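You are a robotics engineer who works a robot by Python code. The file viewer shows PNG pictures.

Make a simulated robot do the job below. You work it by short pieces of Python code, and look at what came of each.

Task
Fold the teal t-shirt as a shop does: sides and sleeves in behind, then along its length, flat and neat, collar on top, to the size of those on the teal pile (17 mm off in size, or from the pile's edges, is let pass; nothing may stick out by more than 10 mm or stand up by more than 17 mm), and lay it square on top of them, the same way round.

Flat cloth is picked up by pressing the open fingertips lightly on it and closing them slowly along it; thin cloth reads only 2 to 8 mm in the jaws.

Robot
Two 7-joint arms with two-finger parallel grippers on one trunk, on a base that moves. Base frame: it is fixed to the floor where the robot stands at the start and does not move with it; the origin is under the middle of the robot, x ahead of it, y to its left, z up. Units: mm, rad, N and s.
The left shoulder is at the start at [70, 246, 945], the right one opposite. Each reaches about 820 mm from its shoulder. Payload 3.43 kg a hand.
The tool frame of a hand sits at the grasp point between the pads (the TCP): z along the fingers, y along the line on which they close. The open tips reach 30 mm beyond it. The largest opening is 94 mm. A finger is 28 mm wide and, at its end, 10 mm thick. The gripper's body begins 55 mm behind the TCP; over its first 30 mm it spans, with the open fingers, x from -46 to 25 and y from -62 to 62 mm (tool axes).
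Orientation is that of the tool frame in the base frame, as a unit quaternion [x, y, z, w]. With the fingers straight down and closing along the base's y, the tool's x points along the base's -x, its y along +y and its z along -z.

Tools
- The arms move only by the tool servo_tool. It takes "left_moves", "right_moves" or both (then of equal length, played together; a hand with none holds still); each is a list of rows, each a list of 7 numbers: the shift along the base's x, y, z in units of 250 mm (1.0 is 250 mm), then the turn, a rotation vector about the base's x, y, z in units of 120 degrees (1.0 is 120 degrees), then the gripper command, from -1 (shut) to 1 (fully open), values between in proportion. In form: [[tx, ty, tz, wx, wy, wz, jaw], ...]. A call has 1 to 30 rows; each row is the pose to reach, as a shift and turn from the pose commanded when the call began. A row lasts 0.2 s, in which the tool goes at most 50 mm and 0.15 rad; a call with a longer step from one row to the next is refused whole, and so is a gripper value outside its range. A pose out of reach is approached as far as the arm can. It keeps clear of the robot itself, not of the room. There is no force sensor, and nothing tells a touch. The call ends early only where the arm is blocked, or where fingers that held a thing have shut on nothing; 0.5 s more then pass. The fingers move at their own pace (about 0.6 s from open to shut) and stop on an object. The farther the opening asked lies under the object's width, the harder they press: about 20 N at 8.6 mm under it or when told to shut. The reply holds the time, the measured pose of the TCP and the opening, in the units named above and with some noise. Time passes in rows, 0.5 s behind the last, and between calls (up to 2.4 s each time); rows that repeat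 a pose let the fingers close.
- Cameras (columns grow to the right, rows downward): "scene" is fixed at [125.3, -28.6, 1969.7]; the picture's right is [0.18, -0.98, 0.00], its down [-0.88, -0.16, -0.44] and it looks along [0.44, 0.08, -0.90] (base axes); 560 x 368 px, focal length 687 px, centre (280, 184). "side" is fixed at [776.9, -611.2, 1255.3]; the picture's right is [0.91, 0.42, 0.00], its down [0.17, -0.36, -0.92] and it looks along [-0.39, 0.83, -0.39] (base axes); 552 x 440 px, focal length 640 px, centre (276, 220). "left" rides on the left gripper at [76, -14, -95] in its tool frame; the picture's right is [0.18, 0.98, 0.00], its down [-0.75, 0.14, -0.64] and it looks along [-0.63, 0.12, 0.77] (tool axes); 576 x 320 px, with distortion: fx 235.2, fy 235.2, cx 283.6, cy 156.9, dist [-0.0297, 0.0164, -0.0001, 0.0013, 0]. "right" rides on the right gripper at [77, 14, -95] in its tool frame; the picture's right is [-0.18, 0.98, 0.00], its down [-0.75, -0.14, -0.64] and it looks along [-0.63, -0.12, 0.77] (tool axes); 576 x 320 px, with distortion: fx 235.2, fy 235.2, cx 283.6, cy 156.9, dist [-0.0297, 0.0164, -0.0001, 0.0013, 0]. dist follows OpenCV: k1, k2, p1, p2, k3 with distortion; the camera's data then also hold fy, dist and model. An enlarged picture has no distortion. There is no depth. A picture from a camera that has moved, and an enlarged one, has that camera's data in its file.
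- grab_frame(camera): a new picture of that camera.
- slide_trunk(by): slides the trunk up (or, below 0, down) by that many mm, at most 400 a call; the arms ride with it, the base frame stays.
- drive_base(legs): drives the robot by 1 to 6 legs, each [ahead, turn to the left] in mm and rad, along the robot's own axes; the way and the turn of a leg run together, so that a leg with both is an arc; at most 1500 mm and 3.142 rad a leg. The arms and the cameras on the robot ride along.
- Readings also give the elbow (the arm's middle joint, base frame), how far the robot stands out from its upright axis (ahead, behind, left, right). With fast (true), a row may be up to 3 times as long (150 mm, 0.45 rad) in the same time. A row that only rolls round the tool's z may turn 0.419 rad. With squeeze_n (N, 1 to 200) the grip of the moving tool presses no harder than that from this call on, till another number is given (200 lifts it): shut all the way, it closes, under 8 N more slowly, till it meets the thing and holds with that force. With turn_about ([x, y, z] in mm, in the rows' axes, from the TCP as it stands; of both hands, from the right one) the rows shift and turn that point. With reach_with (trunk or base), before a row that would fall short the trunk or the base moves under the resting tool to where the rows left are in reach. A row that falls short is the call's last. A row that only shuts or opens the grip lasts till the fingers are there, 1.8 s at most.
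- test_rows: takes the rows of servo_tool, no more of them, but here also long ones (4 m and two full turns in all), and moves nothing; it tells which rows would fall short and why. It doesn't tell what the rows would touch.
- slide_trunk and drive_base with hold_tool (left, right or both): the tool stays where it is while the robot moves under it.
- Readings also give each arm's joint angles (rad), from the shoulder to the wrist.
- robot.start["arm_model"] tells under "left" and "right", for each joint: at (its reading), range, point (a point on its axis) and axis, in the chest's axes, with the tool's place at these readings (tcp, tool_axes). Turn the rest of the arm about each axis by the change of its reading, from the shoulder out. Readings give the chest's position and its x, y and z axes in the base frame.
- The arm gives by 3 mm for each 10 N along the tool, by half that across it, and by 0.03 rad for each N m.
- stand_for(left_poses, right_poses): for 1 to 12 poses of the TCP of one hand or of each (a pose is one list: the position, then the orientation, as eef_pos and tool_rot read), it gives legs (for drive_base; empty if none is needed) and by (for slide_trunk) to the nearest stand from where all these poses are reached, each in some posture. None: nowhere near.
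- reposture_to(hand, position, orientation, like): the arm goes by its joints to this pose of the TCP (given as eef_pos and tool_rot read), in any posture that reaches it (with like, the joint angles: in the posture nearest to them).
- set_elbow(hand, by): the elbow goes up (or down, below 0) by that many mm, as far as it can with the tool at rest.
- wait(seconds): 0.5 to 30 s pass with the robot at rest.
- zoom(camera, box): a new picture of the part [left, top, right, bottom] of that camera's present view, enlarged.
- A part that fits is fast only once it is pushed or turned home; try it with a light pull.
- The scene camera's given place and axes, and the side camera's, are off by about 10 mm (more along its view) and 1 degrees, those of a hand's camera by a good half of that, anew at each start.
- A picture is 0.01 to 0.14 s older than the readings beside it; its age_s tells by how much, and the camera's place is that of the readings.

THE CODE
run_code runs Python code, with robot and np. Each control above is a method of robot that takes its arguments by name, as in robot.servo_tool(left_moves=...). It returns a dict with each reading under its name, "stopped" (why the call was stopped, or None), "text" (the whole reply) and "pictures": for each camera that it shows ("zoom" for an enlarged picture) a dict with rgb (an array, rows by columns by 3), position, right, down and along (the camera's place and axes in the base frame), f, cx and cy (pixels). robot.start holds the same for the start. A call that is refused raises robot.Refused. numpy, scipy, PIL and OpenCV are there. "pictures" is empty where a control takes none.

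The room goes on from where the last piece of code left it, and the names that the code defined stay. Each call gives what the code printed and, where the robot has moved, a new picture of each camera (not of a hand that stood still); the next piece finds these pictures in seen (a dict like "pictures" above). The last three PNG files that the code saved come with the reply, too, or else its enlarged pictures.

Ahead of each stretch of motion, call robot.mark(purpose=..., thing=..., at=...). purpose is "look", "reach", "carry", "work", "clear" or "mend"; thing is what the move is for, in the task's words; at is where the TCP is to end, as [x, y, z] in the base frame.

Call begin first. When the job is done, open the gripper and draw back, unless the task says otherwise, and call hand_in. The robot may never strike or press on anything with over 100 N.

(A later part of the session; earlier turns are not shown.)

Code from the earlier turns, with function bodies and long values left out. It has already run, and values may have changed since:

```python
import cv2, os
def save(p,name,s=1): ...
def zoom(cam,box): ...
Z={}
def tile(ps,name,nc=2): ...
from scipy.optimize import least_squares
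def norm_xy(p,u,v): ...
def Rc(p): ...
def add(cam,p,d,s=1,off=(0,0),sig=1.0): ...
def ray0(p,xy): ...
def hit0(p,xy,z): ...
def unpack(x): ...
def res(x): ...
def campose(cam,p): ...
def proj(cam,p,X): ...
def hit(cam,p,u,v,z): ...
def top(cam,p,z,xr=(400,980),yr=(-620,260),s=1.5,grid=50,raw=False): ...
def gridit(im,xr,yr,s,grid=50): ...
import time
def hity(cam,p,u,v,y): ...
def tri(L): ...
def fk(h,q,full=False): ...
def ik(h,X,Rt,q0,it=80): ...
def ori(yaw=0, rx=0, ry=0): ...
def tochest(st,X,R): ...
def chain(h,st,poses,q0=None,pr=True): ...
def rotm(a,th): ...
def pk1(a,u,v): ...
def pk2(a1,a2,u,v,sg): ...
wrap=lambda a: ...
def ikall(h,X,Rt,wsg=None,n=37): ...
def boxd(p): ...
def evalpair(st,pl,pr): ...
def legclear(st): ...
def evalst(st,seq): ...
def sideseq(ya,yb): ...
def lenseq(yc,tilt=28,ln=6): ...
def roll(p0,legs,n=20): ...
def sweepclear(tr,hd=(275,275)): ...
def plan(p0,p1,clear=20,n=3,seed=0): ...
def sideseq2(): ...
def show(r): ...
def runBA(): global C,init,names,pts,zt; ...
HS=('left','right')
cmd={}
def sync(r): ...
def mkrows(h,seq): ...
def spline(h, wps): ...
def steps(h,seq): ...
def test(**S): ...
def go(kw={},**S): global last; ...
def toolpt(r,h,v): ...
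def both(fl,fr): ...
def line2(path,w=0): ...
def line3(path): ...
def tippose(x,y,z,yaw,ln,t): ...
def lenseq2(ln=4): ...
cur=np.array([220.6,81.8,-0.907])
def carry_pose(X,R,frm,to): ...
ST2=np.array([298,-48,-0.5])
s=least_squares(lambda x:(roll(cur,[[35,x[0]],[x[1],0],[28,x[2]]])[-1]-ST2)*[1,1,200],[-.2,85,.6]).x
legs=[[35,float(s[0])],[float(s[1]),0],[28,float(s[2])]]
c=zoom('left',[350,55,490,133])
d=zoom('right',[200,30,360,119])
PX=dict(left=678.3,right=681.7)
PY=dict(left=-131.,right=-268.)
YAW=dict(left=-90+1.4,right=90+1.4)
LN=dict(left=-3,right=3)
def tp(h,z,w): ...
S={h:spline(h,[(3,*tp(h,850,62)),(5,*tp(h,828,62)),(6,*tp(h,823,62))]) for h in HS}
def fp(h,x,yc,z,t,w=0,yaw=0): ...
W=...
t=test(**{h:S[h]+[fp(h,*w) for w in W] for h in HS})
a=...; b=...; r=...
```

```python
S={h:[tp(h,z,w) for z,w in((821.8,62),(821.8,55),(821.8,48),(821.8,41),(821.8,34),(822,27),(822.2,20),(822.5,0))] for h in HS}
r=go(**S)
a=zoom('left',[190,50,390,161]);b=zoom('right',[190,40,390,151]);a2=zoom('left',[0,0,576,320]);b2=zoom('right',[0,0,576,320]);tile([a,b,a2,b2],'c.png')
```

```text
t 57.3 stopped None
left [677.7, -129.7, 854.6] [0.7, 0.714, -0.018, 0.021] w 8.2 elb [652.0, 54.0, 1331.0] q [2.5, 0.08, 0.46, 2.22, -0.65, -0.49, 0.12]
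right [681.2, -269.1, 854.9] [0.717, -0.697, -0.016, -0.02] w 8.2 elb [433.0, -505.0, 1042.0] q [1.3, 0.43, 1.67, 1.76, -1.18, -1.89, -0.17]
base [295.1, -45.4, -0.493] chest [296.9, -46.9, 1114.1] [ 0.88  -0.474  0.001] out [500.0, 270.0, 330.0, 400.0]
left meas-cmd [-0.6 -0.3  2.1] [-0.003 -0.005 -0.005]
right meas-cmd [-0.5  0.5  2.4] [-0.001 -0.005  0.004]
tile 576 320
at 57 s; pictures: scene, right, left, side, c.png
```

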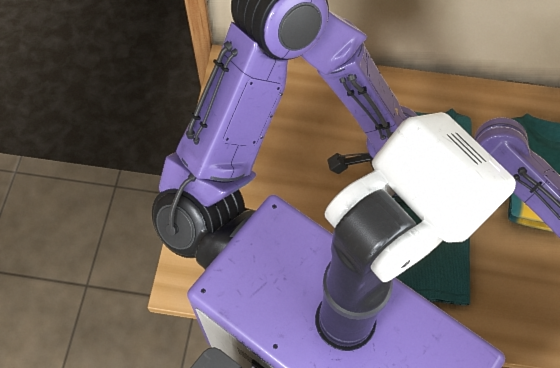

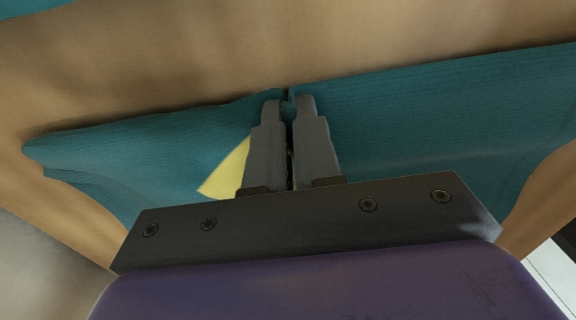

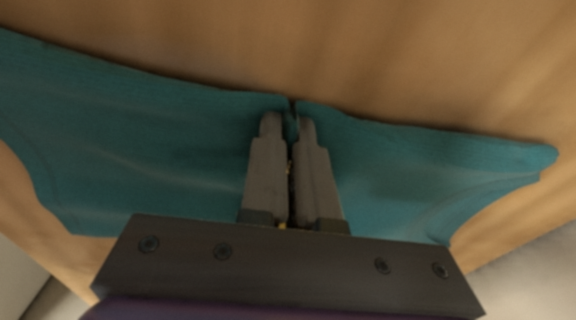

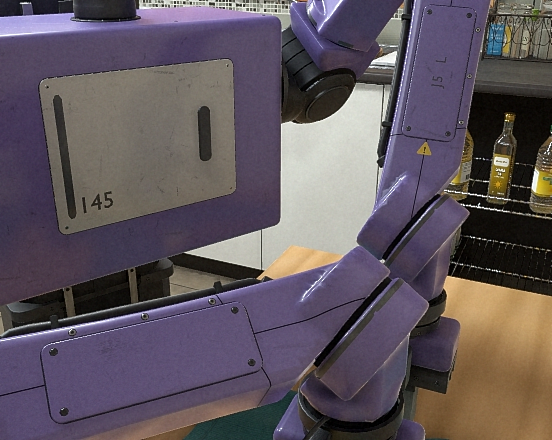

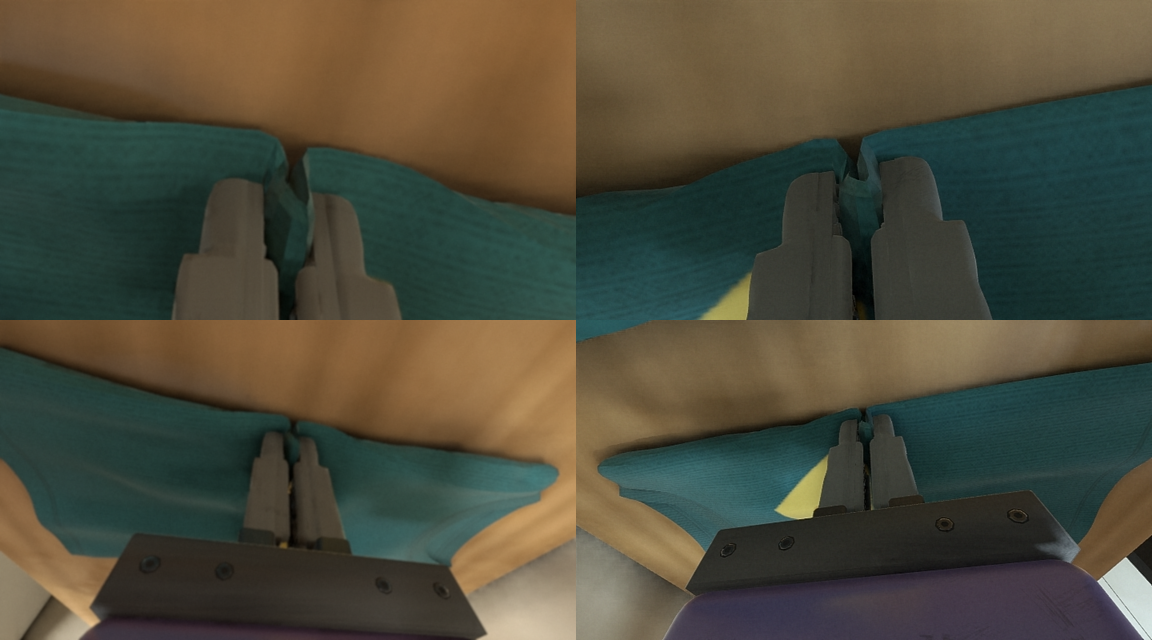

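```python
W=[(684,-199.5,840,0),(704,-199,868,3),(734,-198.3,902,7),(766,-197.5,938,11),(798,-196.7,974,15),(827,-196,1008,18),(849,-196,1038,21),(858,-197,1052,22)]
S={h:[fp(h,*w,yaw=1.4*min(1,(7-i)/3)) for i,w in enumerate(W)] for h in HS}
t=test(**S)
if 'every row' in t['text']:
    robot.mark(purpose='work',thing='teal t-shirt, fold along its length',at=S['left'][-1][0].round().tolist())
    r=go(**S)
    a=zoom('left',[170,0,410,133]);b=zoom('right',[170,0,410,133]);c=zoom('scene',[330,10,560,200]);tile([a,b,c],'c.png')
```

```text
{'left': (8, (np.float64(46.6), 0.07)), 'right': (8, (np.float64(46.6), 0.07))}
every row is in reach
t 59.5 stopped None
left [847.1, -126.5, 1079.8] [0.697, 0.691, 0.115, 0.153] w 7.8 elb [606.0, 148.0, 1376.0] q [2.84, 0.29, 0.43, 1.88, -0.52, -1.07, -0.05]
right [846.9, -267.1, 1080.0] [0.698, -0.69, 0.115, -0.153] w 8.2 elb [499.0, -431.0, 1143.0] q [1.63, 0.08, 1.92, 1.18, -1.2, -1.92, -0.39]
base [295.1, -45.4, -0.493] chest [298.2, -47.3, 1115.4] [ 0.88  -0.474 -0.   ] out [620.0, 270.0, 390.0, 320.0]
left meas-cmd [0.3 0.4 0. ] [-0.003  0.003  0.001]
right meas-cmd [ 0.1 -0.   0.2] [0.002 0.002 0.002]
tile 576 368
at 60 s; pictures: scene, right, left, side, c.png
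```

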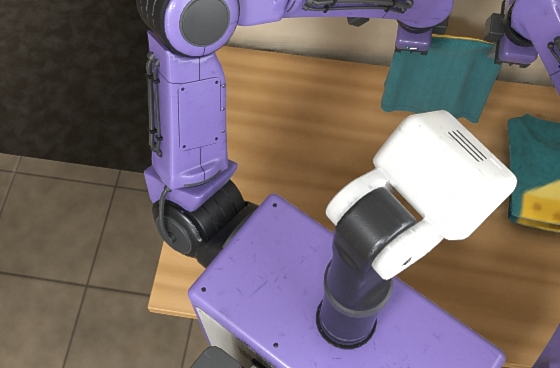

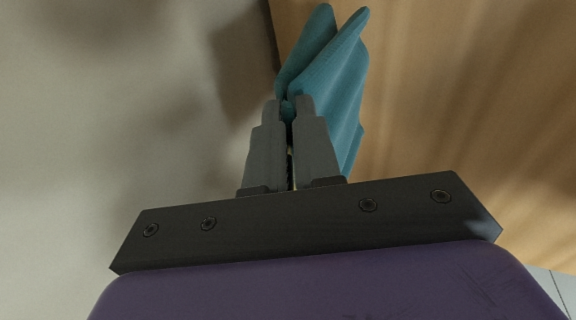

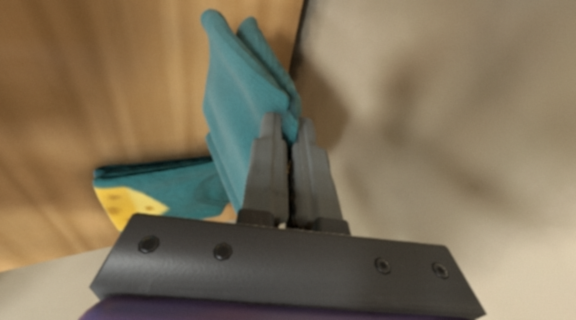

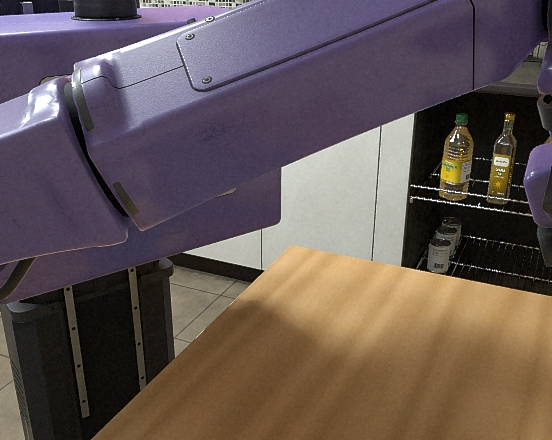

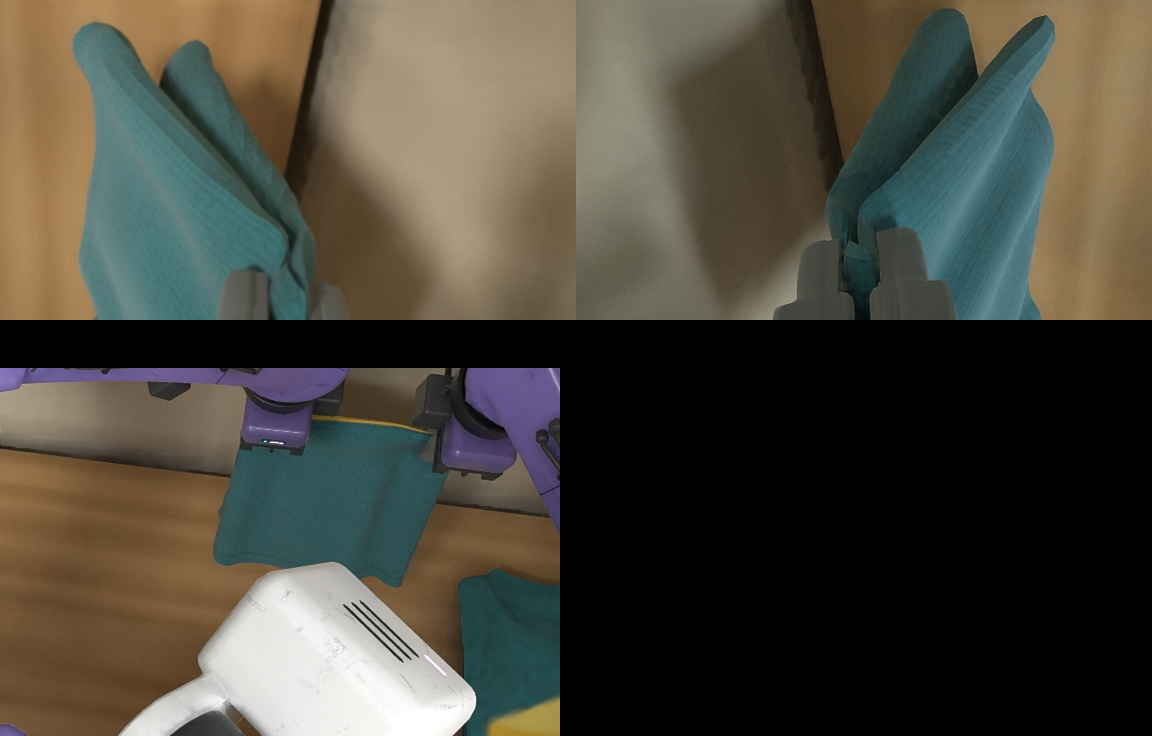

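```python
print('hemL',tri([('left',a,86,26),('scene',c,218,192)]),'hemR',tri([('right',b,473,18),('scene',c,400,218)]))
print('shL',hity('left',a,190,42,-108).round(),'shR',hity('right',b,369,10,-286).round())
print('hemL',hity('left',a,86,26,-108).round(),'hemR',hity('right',b,473,18,-286).round())
S9=dict(seen);Z['p9']=zoom('left',[80,135,250,230]);save(Z['p9'],'a.png',2)
Z['p9s']=zoom('scene',[490,105,560,235])
# pile outline with the refined calibration
ims=[top('left',Z['p_l2'],853,xr=(640,900),yr=(-540,-330),s=2.5,grid=20),top('right',Z['p_r1'],853,xr=(640,900),yr=(-540,-330),s=2.5,grid=20),top('scene',Z['p9s'],853,xr=(640,900),yr=(-540,-330),s=2.5,grid=20)]
save(np.hstack(ims),'t.png')
```

```text
hemL (array([ 837.3, -109.4,  865.4]), [1.3, 1.3]) hemR (array([ 833.6, -284.1,  869.4]), [0.0, 0.0])
shL [ 882. -108.  872.] shR [ 889. -286.  835.]
hemL [ 837. -108.  866.] hemR [ 833. -286.  878.]
at 62 s; pictures: a.png, t.png
```

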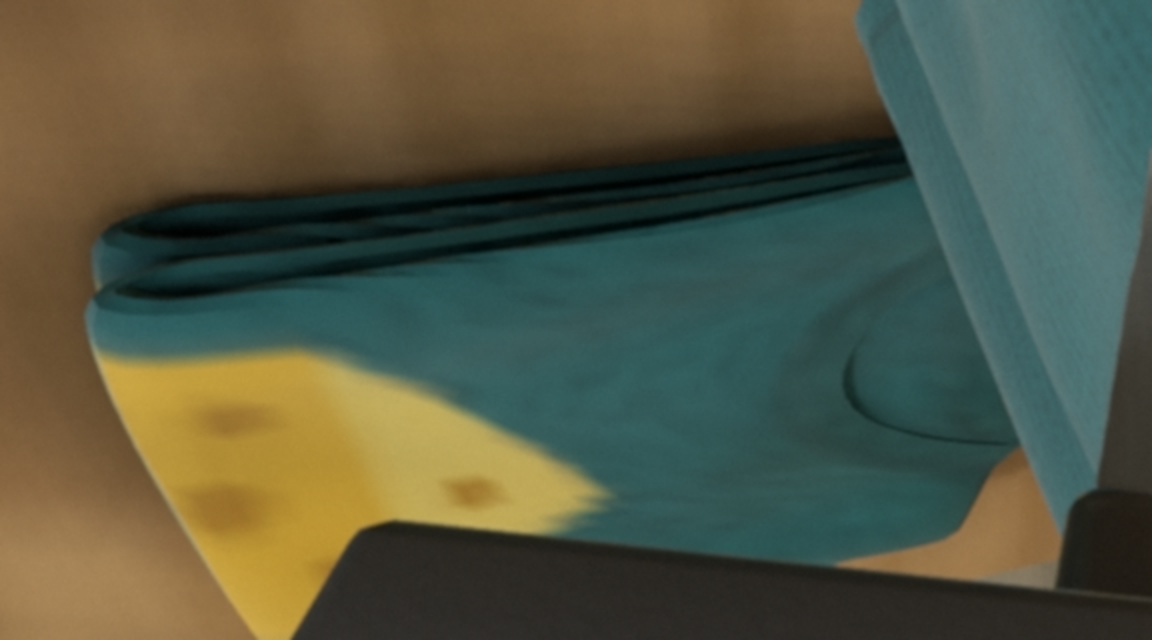

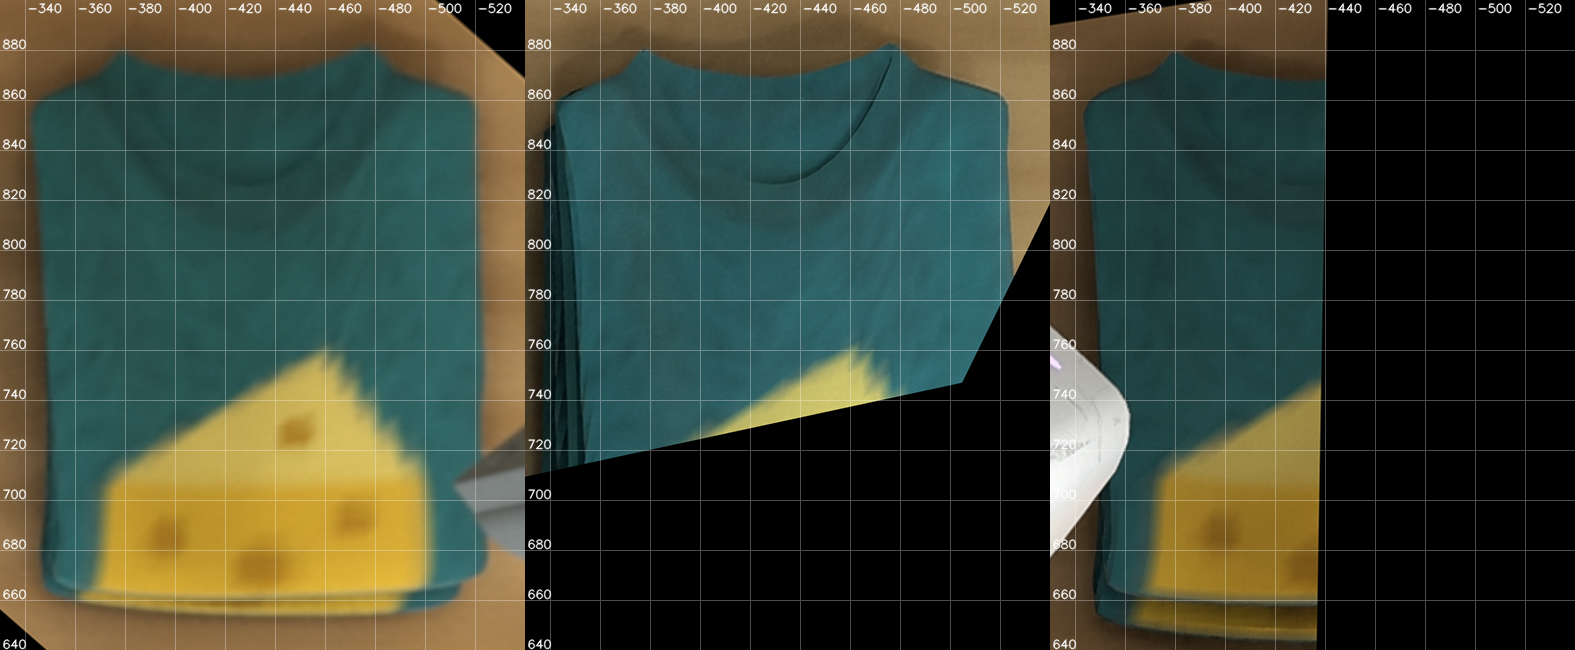

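```python
YC=-434.5;YP=0.6
def fq(h,x,z,t,w=0): return fp(h,x,YC+(x-770)*np.tan(np.radians(YP))*0.5,z,t,w,yaw=YP)
S={h:spline(h,[(2,*fp(h,868,-232,1070,24)),(5,*fp(h,884,-365,1074,28,yaw=.4)),(8,*fq(h,890,1054,30))])+[fq(h,*w) for w in((886,1044,30),(868,1036,31),(842,1023,32),(808,1003,33),(774,977,35),(748,953,36))] for h in HS}
END=[(722,926,37),(698,897,39),(680,875,40),(660,875,40,50),(620,905,40,60)]
t=test(**{h:S[h]+[fq(h,*w) for w in END] for h in HS})
if 'every row' in t['text']:
    robot.mark(purpose='carry',thing='teal t-shirt, onto the teal pile',at=fq('left',678,874,40)[0].round().tolist())
    r=go(**S)
    a=zoom('left',[120,0,480,200]);b=zoom('right',[100,0,460,200]);c=zoom('scene',[460,60,560,240]);tile([a,b,c],'c.png')
```

```text
{'left': (19, (np.float64(52.1), 0.035)), 'right': (19, (np.float64(52.2), 0.035))}
every row is in reach
Traceback (most recent call last):
  File "code51", line 9, in <module>
    r=go(**S)
  File "code22", line 25, in go
    r=robot.servo_tool(**{h+'_moves':mkrows(h,s) for h,s in S.items()},**kw);last=r
Refused: row 4 steps farther than a row can; nothing moved
at 62 s; pictures: scene, side
```

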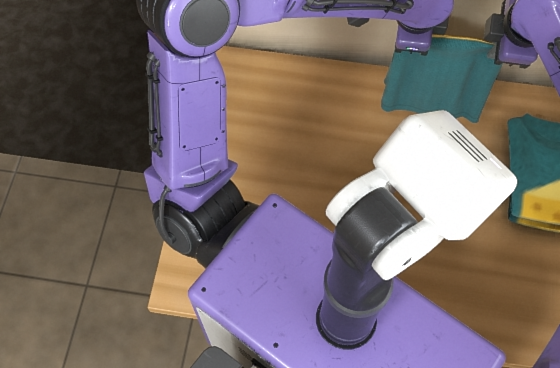

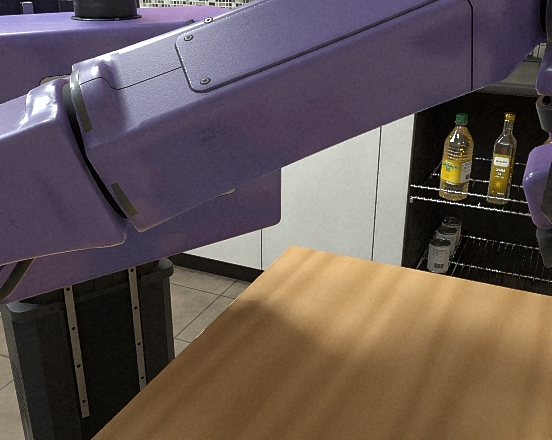

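```python
S={h:spline(h,[(2,*fp(h,868,-229,1070,24)),(6,*fp(h,885,-378,1074,28,yaw=.4)),(9,*fq(h,890,1054,30))])+[fq(h,*w) for w in((886,1044,30),(868,1036,31),(842,1023,32),(808,1003,33),(774,977,35),(748,953,36))] for h in HS}
print({h:steps(h,S[h]) for h in HS})
robot.mark(purpose='carry',thing='teal t-shirt, onto the teal pile',at=fq('left',678,874,40)[0].round().tolist())
r=go(**S)
a=zoom('left',[120,0,480,200]);b=zoom('right',[100,0,460,200]);c=zoom('scene',[460,60,560,240]);tile([a,b,c],'c.png')
```

```text
{'left': (np.float64(43.8), 0.035), 'right': (np.float64(43.8), 0.035)}
t 65.1 stopped None
left [729.7, -363.8, 976.6] [0.675, 0.669, 0.2, 0.238] w 7.8 elb [622.0, -54.0, 1281.0] q [2.29, -0.26, 0.9, 1.44, -0.93, -1.34, 0.78]
right [731.1, -503.9, 977.4] [0.681, -0.663, 0.202, -0.235] w 7.8 elb [299.1, -575.0, 1050.0] q [1.15, 0.93, 2.13, 1.8, -1.48, -1.44, -0.9]
base [295.2, -45.4, -0.493] chest [298.3, -47.2, 1114.7] [ 0.88  -0.474 -0.   ] out [630.0, 270.0, 310.0, 540.0]
left meas-cmd [ 0.   0.7 -0.6] [-0.    -0.002 -0.002]
right meas-cmd [-0.   0.8  0.2] [ 0.    -0.    -0.001]
tile 576 368
at 65 s; pictures: scene, right, left, side, c.png
```

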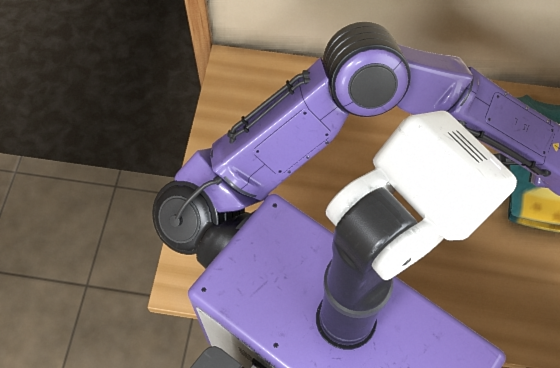

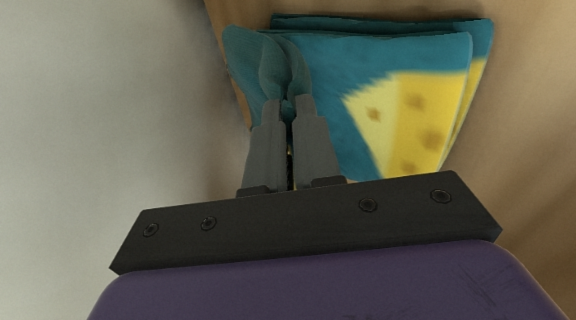

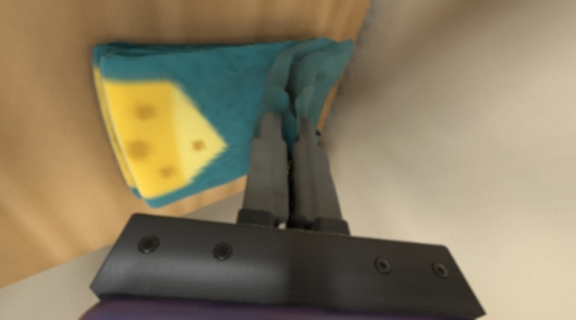

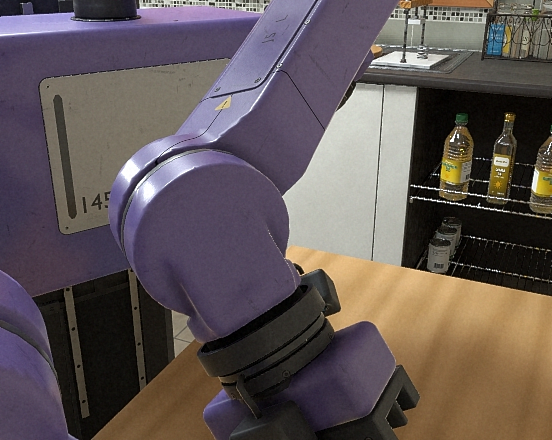

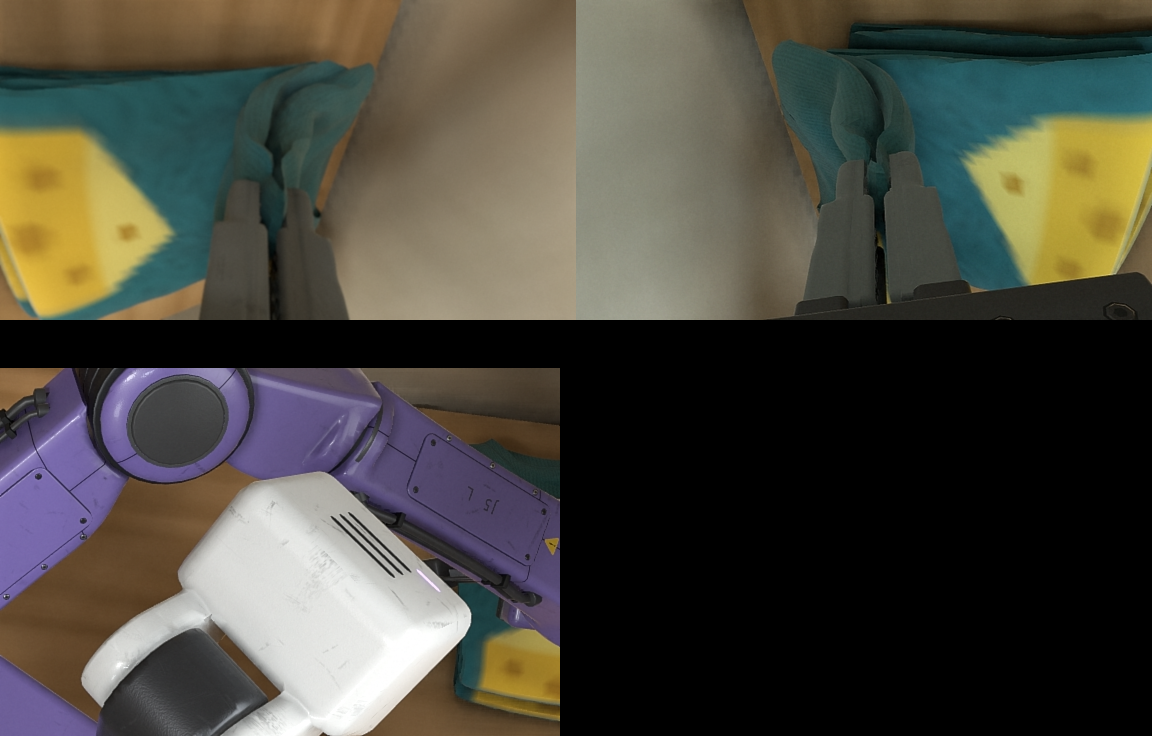

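```python
print('shL',hit('left',a,373,66,868).round(),'shR',hit('right',b,204,45,868).round(),'hemL',hit('left',a,335,61,858).round())
S={h:[fq(h,*w) for w in((724,928,37),(702,903,39),(686,884,40),(679,876,40))] for h in HS}
r=go(**S)
a=zoom('left',[200,20,460,164]);b=zoom('right',[110,0,370,144]);c=zoom('scene',[480,90,560,240]);Z['l10'],Z['r10'],Z['s10']=a,b,c
save(a,'a.png',2);save(b,'b.png',2)
ims=[top('left',a,872,xr=(640,920),yr=(-540,-330),s=2.5,grid=20),top('right',b,872,xr=(640,920),yr=(-540,-330),s=2.5,grid=20),top('scene',c,872,xr=(640,920),yr=(-540,-330),s=2.5,grid=20)]
save(np.hstack(ims),'t.png')
```

```text
shL [ 896. -341.  868.] shR [ 882. -533.  868.] hemL [ 868. -341.  858.]
t 67.6 stopped None
left [659.0, -365.4, 898.8] [0.667, 0.661, 0.224, 0.259] w 7.8 elb [635.0, -85.0, 1217.0] q [2.03, -0.34, 1.02, 1.48, -1.18, -1.58, 1.18]
right [660.6, -504.5, 898.6] [0.674, -0.654, 0.224, -0.26] w 8.2 elb [209.0, -578.0, 1047.0] q [0.87, 1.22, 2.14, 2.06, -1.69, -1.05, -1.0]
base [295.1, -45.4, -0.493] chest [297.9, -47.5, 1114.4] [ 0.88  -0.474 -0.   ] out [570.0, 270.0, 320.0, 580.0]
left meas-cmd [-0.  -0.5 -0.1] [0.003 0.    0.001]
right meas-cmd [ 0.1  0.5 -0.3] [ 0.005 -0.001  0.002]
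at 68 s; pictures: scene, right, left, side, a.png, b.png, t.png
```

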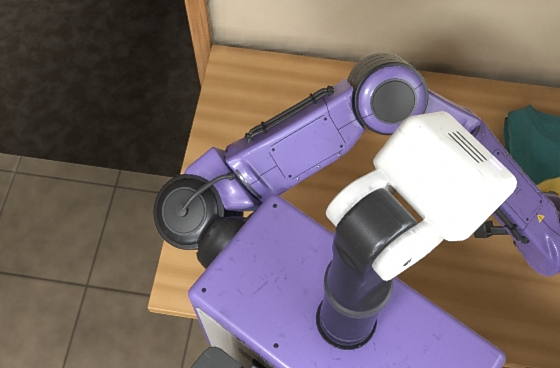

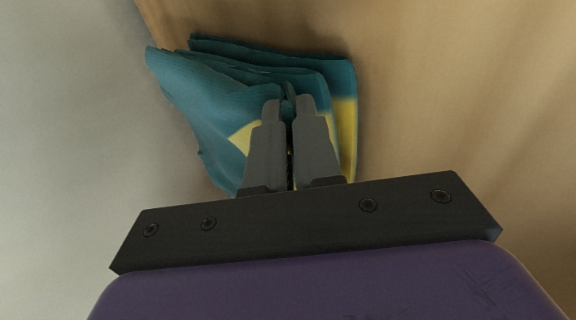

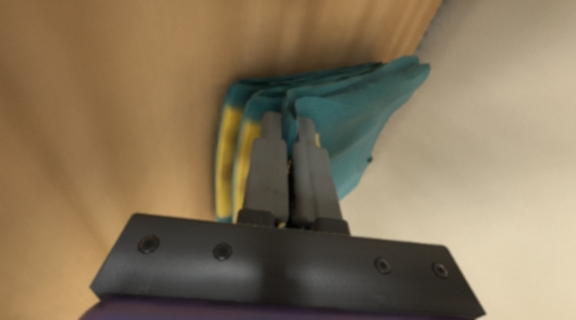

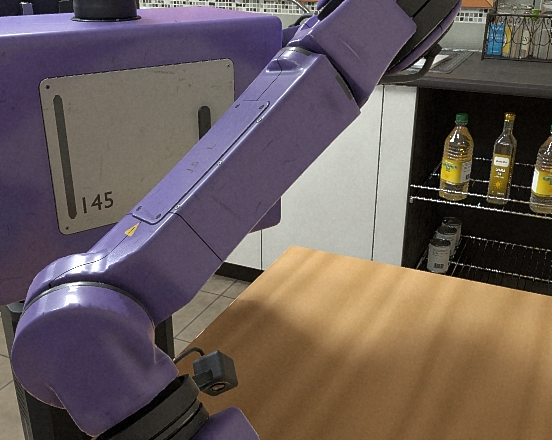

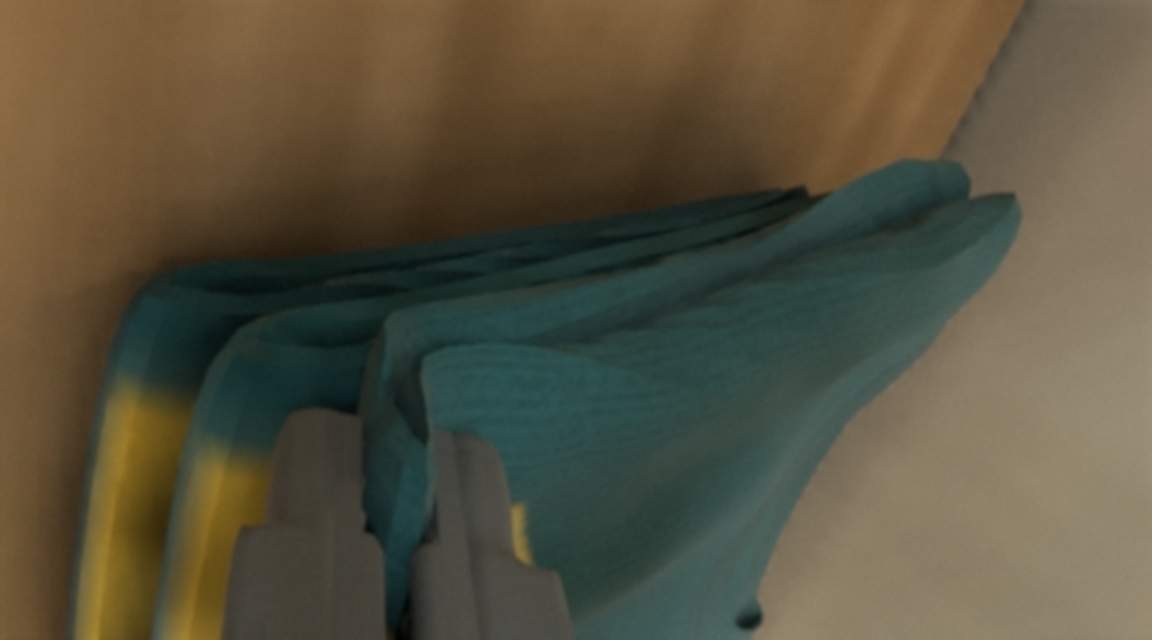

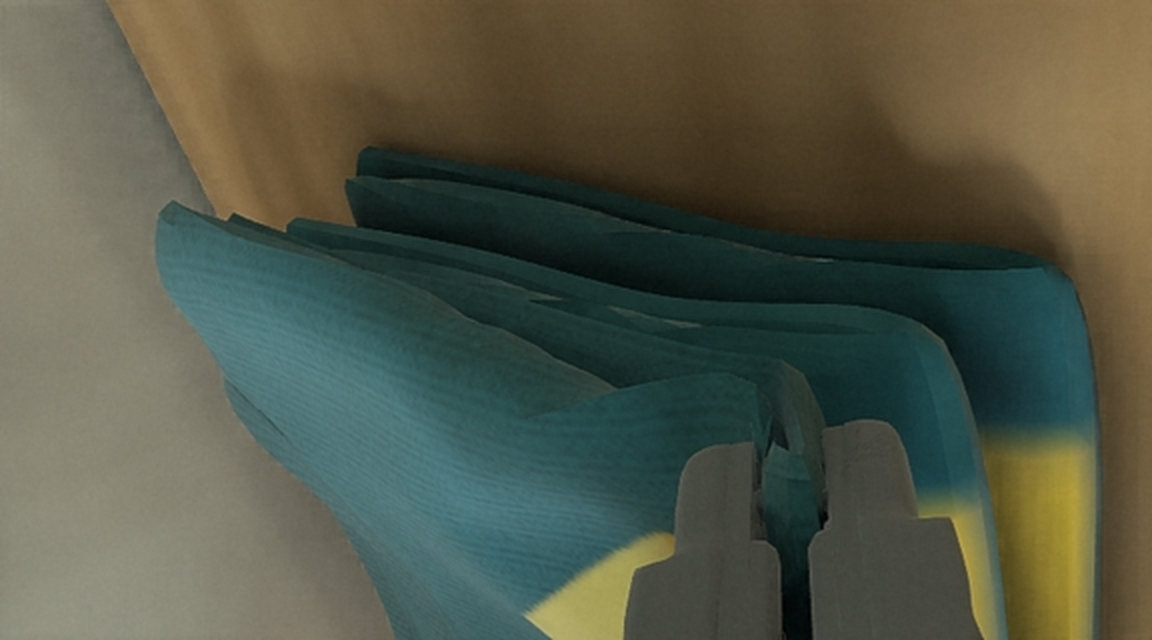

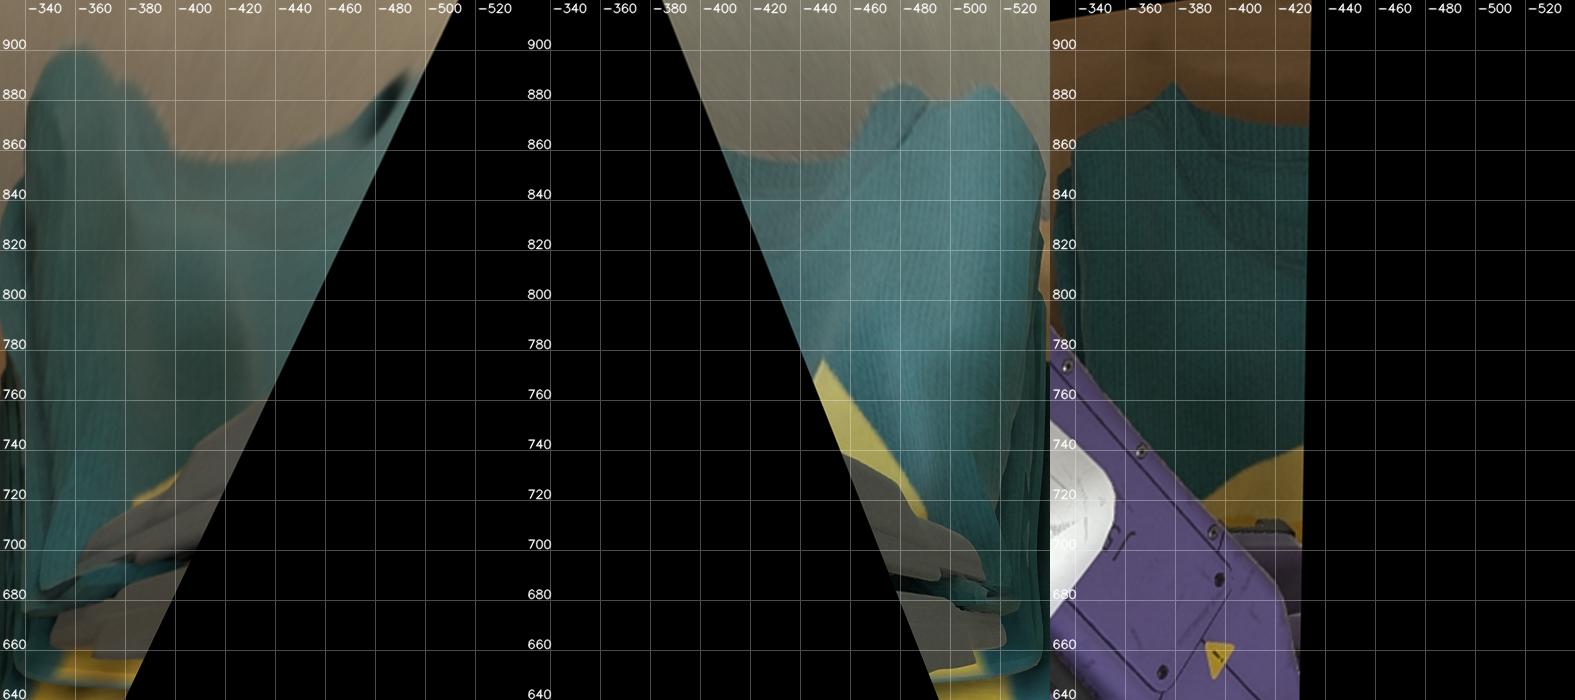

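```python
S1_={h:[fq(h,*w) for w in((676,875.5,40,0),(676,875.5,40,0),(673,876.5,40,24),(667,878,40,46),(656,879,39,48),(642,884,37,52))] for h in HS}
sv={h:list(cmd[h]) for h in HS};T={}
fin=dict(left=tippose(680,-325,985,-90,-3,15),right=tippose(680,-545,985,90,3,15))
for h in HS:
    cmd[h]=list(S1_[h][-1]);T[h]=spline(h,[(2,*fq(h,632,925,30,70)),(5,*fin[h],94)]);cmd[h]=sv[h]
ALL={h:S1_[h]+T[h] for h in HS}
t=test(**ALL)
if 'every row' in t['text']:
    robot.mark(purpose='clear',thing='teal t-shirt on the pile',at=fin['left'][0].round().tolist())
    r=go(**ALL)
```

```text
{'left': (11, (np.float64(41.0), 0.098)), 'right': (11, (np.float64(40.4), 0.098))}
every row is in reach
t 71.2 stopped None
left [673.4, -322.4, 1013.8] [0.703, 0.698, 0.074, 0.11] w 93.8 elb [708.0, 10.0, 1236.0] q [2.02, 0.1, 1.36, 1.59, -0.84, -1.75, 0.91]
right [674.2, -545.4, 1014.1] [0.703, -0.698, 0.073, -0.111] w 93.5 elb [307.0, -580.0, 1090.0] q [1.37, 0.94, 2.06, 1.65, -0.99, -2.01, -0.74]
base [295.2, -45.4, -0.493] chest [298.3, -47.3, 1114.6] [ 0.88  -0.474 -0.   ] out [630.0, 270.0, 310.0, 540.0]
left meas-cmd [ 1.2  1.  -0.1] [ 0.001  0.001 -0.   ]
right meas-cmd [2.  1.2 0.2] [0.002 0.001 0.   ]
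at 71 s; pictures: scene, right, left, side
```

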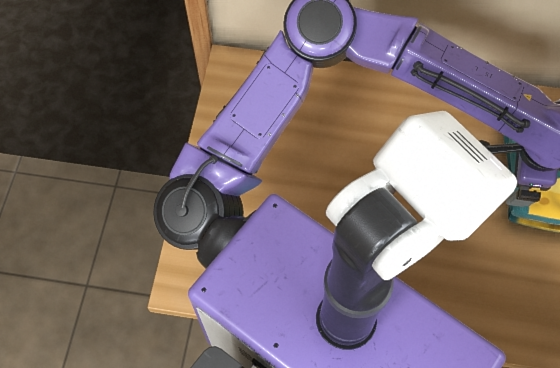

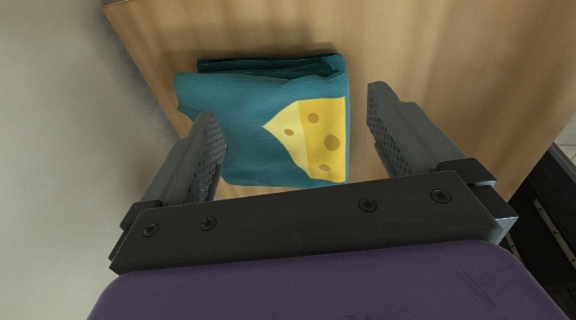

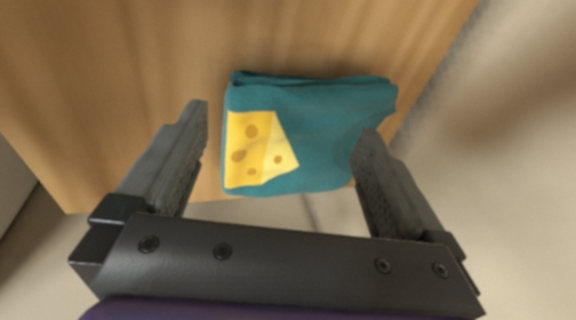

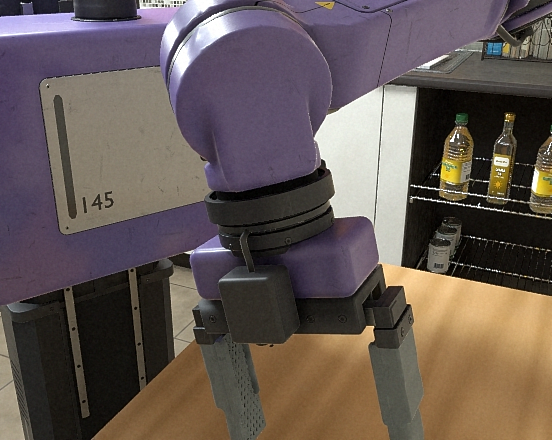

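```python
a=zoom('left',[195,60,425,205]);b=zoom('right',[150,45,385,195]);c=zoom('scene',[490,140,560,235]);Z['l11'],Z['r11'],Z['s11']=a,b,c
save(a,'a.png',2.4);save(b,'b.png',2.4);save(c,'c.png',1.6)
```

```text
at 71 s; pictures: a.png, b.png, c.png
```

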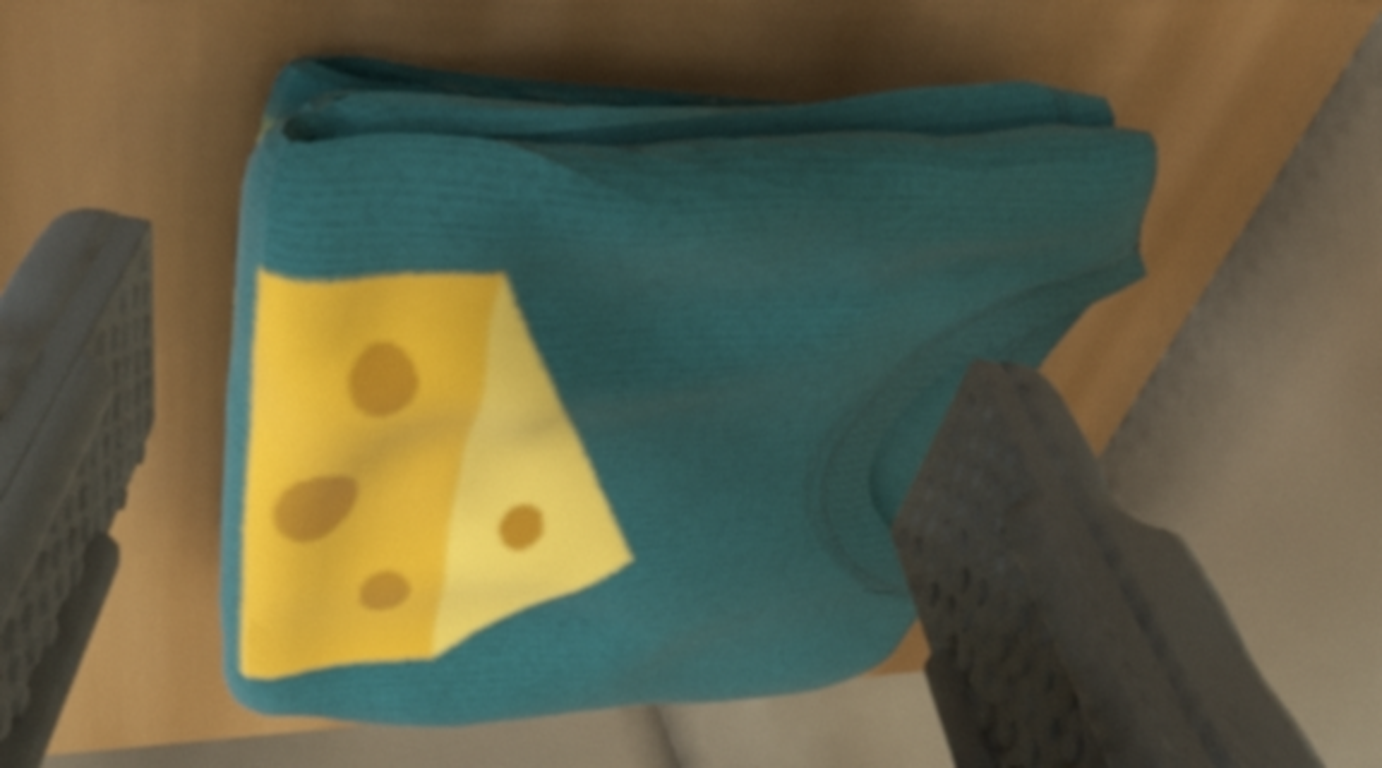

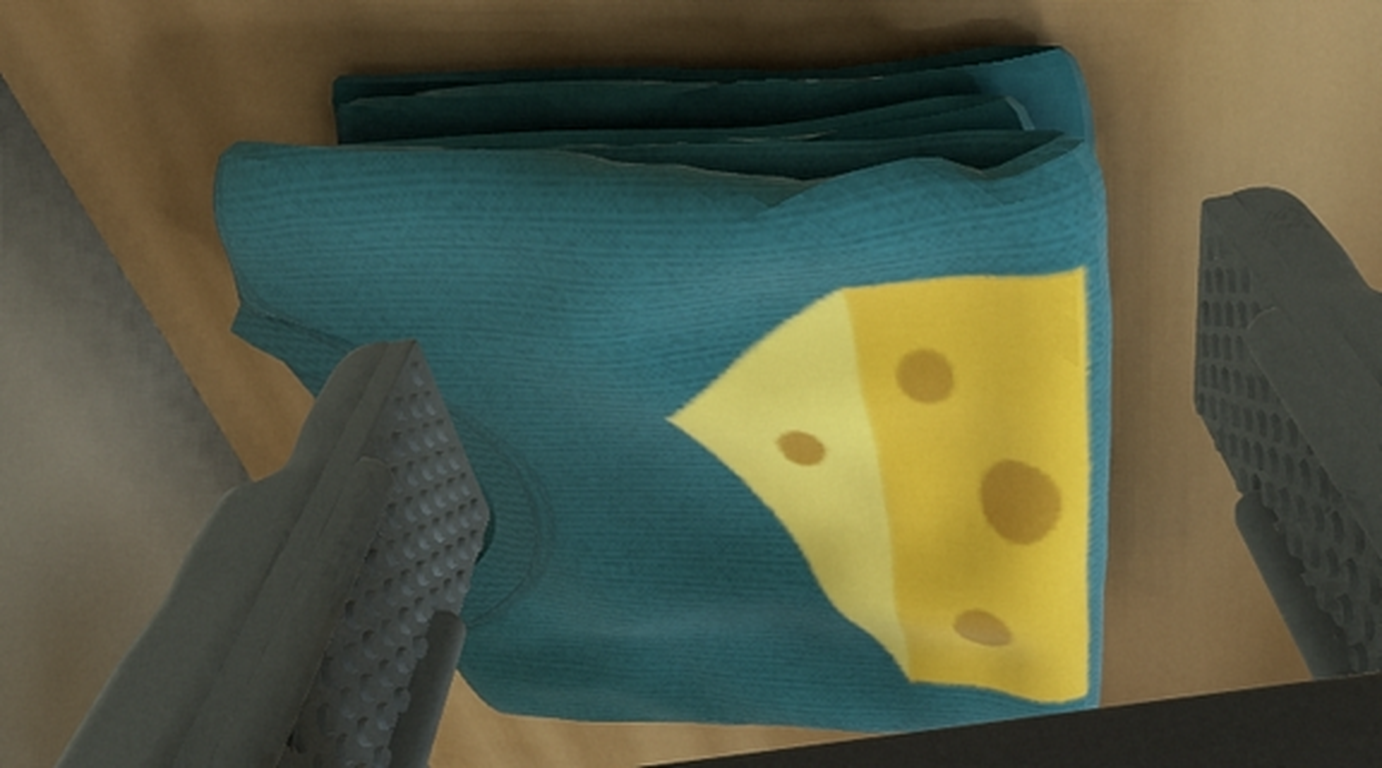

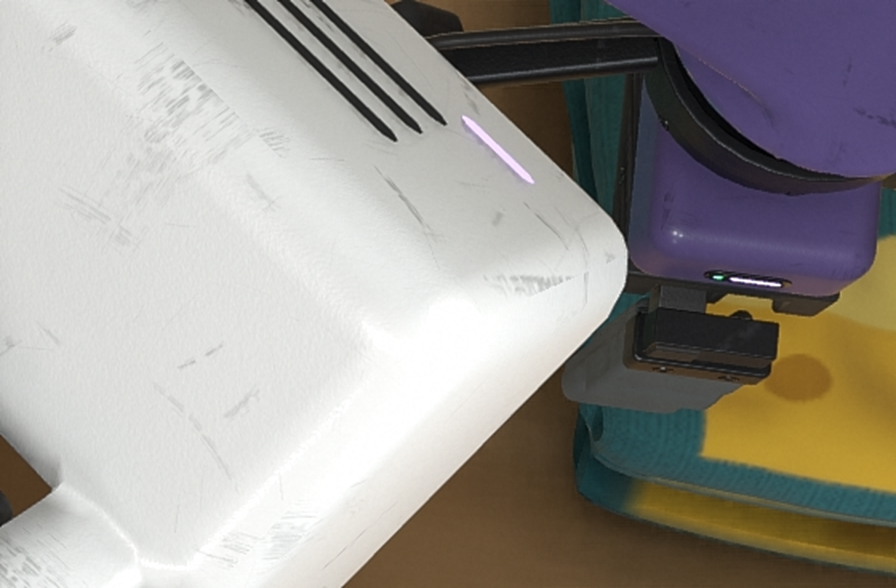

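```python
F=dict(cBL=((259,268),(1088,694)),cLT=((505,273),(910,682)),cAp=((635,560),(666,419)),cRT=((434,657),(844,289)),cBR=((241,674),(1084,268)),hL=((382,379),(983,628)),hB=((315,509),(1020,502)),hR=((384,590),(925,376)),hT=((521,527),(801,448)),neck=((815,490),(550,515)))
for n,(p,q) in F.items():print(n,tri([('left',a,p[0]/2.4,p[1]/2.4),('right',b,q[0]/2.4,q[1]/2.4)]))
def pz(cam,p,u,v,z):return hit(cam,p,u/2.4,v/2.4,z)[:2].round().tolist()
print('left hem edge',[pz('left',a,u,v,862) for u,v in((350,92),(600,106),(820,100),(1020,80),(1108,100))])
print('left top edge',[pz('left',a,u,v,874) for u,v in((400,137),(600,146),(900,130),(1145,131),(1157,160))],'tip',pz('left',a,1145,273,874))
print('right hem edge',[pz('right',b,u,v,861) for u,v in((1055,131),(900,131),(700,143))])
print('right top edge',[pz('right',b,u,v,873) for u,v in((920,157),(800,181),(550,150),(238,142),(215,185))],'tip',pz('right',b,232,329,872))
print('near edge',[pz('left',a,u,v,870) for u,v in((247,185),(228,400),(222,640))],[pz('right',b,u,v,870) for u,v in((1103,180),(1111,350),(1101,700))])
# far-side silhouettes give the top's height
def sil(cam,p,u,v,y):return hity(cam,p,u/2.4,v/2.4,y).round().tolist()
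print('right ridge at y=-505',[sil('left',a,u,v,-508) for u,v in((270,714),(450,726),(650,705),(810,688))])
print('left ridge at y=-358',[sil('right',b,u,v,-358) for u,v in((505,713),(700,722),(900,731))])
# the pile's own top, from earlier pictures
print('pile apex',tri([('right',Z['p_r1'],97,47),('left',Z['p_l2'],264,202)]),'hT',tri([('left',Z['p_l2'],244,165),('left',Z['p9'],472/2,491/2)]),'hL',tri([('left',Z['p_l2'],245,89),('left',Z['p9'],232/2,417/2)]),'hB',tri([('left',Z['p_l2'],205,109),('left',Z['p9'],225/2,510/2)]))
```

```text
cBL (array([ 656. , -371.9,  885.1]), [0.4, 0.4])
cLT (array([ 705.5, -371.7,  885. ]), [0.5, 0.5])
cAp (array([ 758. , -462.7,  882.2]), [0.7, 0.7])
cRT (array([ 706.8, -497.4,  882.2]), [0.9, 0.9])
cBR (array([ 655.7, -499.8,  881.3]), [0.4, 0.4])
hL (array([ 682.5, -397.7,  886.8]), [0.3, 0.3])
hB (array([ 671.2, -438.6,  883.3]), [0.3, 0.3])
hR (array([ 691.5, -472.5,  879.2]), [0.3, 0.3])
hT (array([ 725. , -451.5,  879.2]), [0.3, 0.3])
neck (array([ 799.1, -433.7,  887.3]), [1.3, 1.3])
left hem edge [[675.0, -346.0], [728.0, -345.0], [778.0, -340.0], [827.0, -332.0], [853.0, -335.0]]
left top edge [[683.0, -349.0], [725.0, -348.0], [792.0, -340.0], [857.0, -336.0], [864.0, -343.0]] tip [881.0, -374.0]
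right hem edge [[662.0, -520.0], [694.0, -523.0], [740.0, -523.0]]
right top edge [[688.0, -522.0], [714.0, -519.0], [770.0, -530.0], [850.0, -538.0], [863.0, -528.0]] tip [884.0, -487.0]
near edge [[655.0, -363.0], [652.0, -417.0], [652.0, -499.0]] [[652.0, -513.0], [650.0, -473.0], [653.0, -352.0]]
right ridge at y=-505 [[663.0, -508.0, 889.0], [710.0, -508.0, 898.0], [770.0, -508.0, 898.0], [822.0, -508.0, 897.0]]
left ridge at y=-358 [[836.0, -358.0, 897.0], [770.0, -358.0, 894.0], [708.0, -358.0, 892.0]]
pile apex (array([ 760.7, -460.3,  854.6]), [0.0, 0.0]) hT (array([ 726.9, -448.6,  851.8]), [0.7, 0.7]) hL (array([ 684.2, -396.6,  855.5]), [0.5, 0.5]) hB (array([ 673.4, -434.1,  854.6]), [0.6, 0.6])
at 71 s; pictures: none, as the robot has not moved
```

```python
from scipy import ndimage as ni
def tiles(cam,x0,y0,x1,y1,w=104,hh=58):
    out=[]
    nx=int(np.ceil((x1-x0)/(w*.85)));ny=int(np.ceil((y1-y0)/(hh*.85)))
    for u in np.linspace(x0,x1-w,nx):
        for v in np.linspace(y0,y1-hh,ny):out.append(zoom(cam,[int(u),int(v),int(u)+w,int(v)+hh]))
    return out
TL=tiles('left',215,65,405,203);TR=tiles('right',168,50,358,192);print(len(TL),len(TR))
def prep(T):
    for p in T:
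        if 'hp' not in p:
            g=np.log(p['rgb'].astype(np.float32).sum(2)+10);p['hp']=g
def samp(cam,T,X):
    out=np.zeros(X.shape[:2],np.float32);best=np.zeros(X.shape[:2],np.float32)
    for p in T:
        uv=proj(cam,p,X).astype(np.float32)-.5;H,W=p['hp'].shape
        m=np.minimum(np.minimum(uv[...,0],W-1-uv[...,0]),np.minimum(uv[...,1],H-1-uv[...,1]))
        if (m>best).any():
            im=cv2.remap(p['hp'],uv[...,0],uv[...,1],cv2.INTER_LINEAR);w=np.clip(m,0,None)**2
            out+=im*w;best+=w
    return out/np.maximum(best,1e-6)
def sweep(A,B,zs,xr=(645,890),yr=(-540,-330),s=2.5,dxs=(0,),sig=3.0):
    prep(A[1]);prep(B[1])
    xs=xr[1]-(np.arange(int((xr[1]-xr[0])*s))+.5)/s; ys=yr[1]-(np.arange(int((yr[1]-yr[0])*s))+.5)/s
    XY=np.stack(np.meshgrid(xs,ys,indexing='ij'),-1);V=[]
    def hp(g):
        g=cv2.GaussianBlur(g,(0,0),.45*s)-cv2.GaussianBlur(g,(0,0),1.6*s);return g/np.sqrt(cv2.GaussianBlur(g*g,(0,0),2*s)+1e-6)
    for z in zs:
        X=np.concatenate([XY,np.full(XY.shape[:2]+(1,),z)],-1)
        ga=hp(samp(*A,X));gb=hp(samp(*B,X))
        V.append([cv2.GaussianBlur(ga*np.roll(gb,d,0),(0,0),sig*s)[::3,::3] for d in dxs])
    return np.array(V),xs[::3],ys[::3]
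zs=np.arange(868,903,.4);dxs=list(range(-5,6))
t0=time.time();V,xs,ys=sweep(('left',TL),('right',TR),zs,dxs=dxs);print(time.time()-t0,V.shape)
print([round(float(V[:,i].max(0)[40:160,40:130].mean()),3) for i in range(len(dxs))])
Vm=V.max(1);Hm=zs[Vm.argmax(0)];Q=Vm.max(0)
col=cv2.applyColorMap(np.clip((Hm-868)/35*255,0,255).astype(np.uint8),cv2.COLORMAP_TURBO)[...,::-1].copy();col[Q<.4]=0
save(gridit(cv2.resize(col,None,fx=4.2,fy=4.2,interpolation=cv2.INTER_NEAREST),(645,890),(-540,-330),3.5,20),'t.png');save(np.zeros((8,8,3)),'a.png');save(np.zeros((8,8,3)),'b.png')
```

```text
9 9
65.12759613990784 (88, 11, 204, 175)
[0.374, 0.41, 0.452, 0.461, 0.426, 0.382, 0.358, 0.343, 0.333, 0.327, 0.322]
at 71 s; pictures: t.png, a.png, b.png
```

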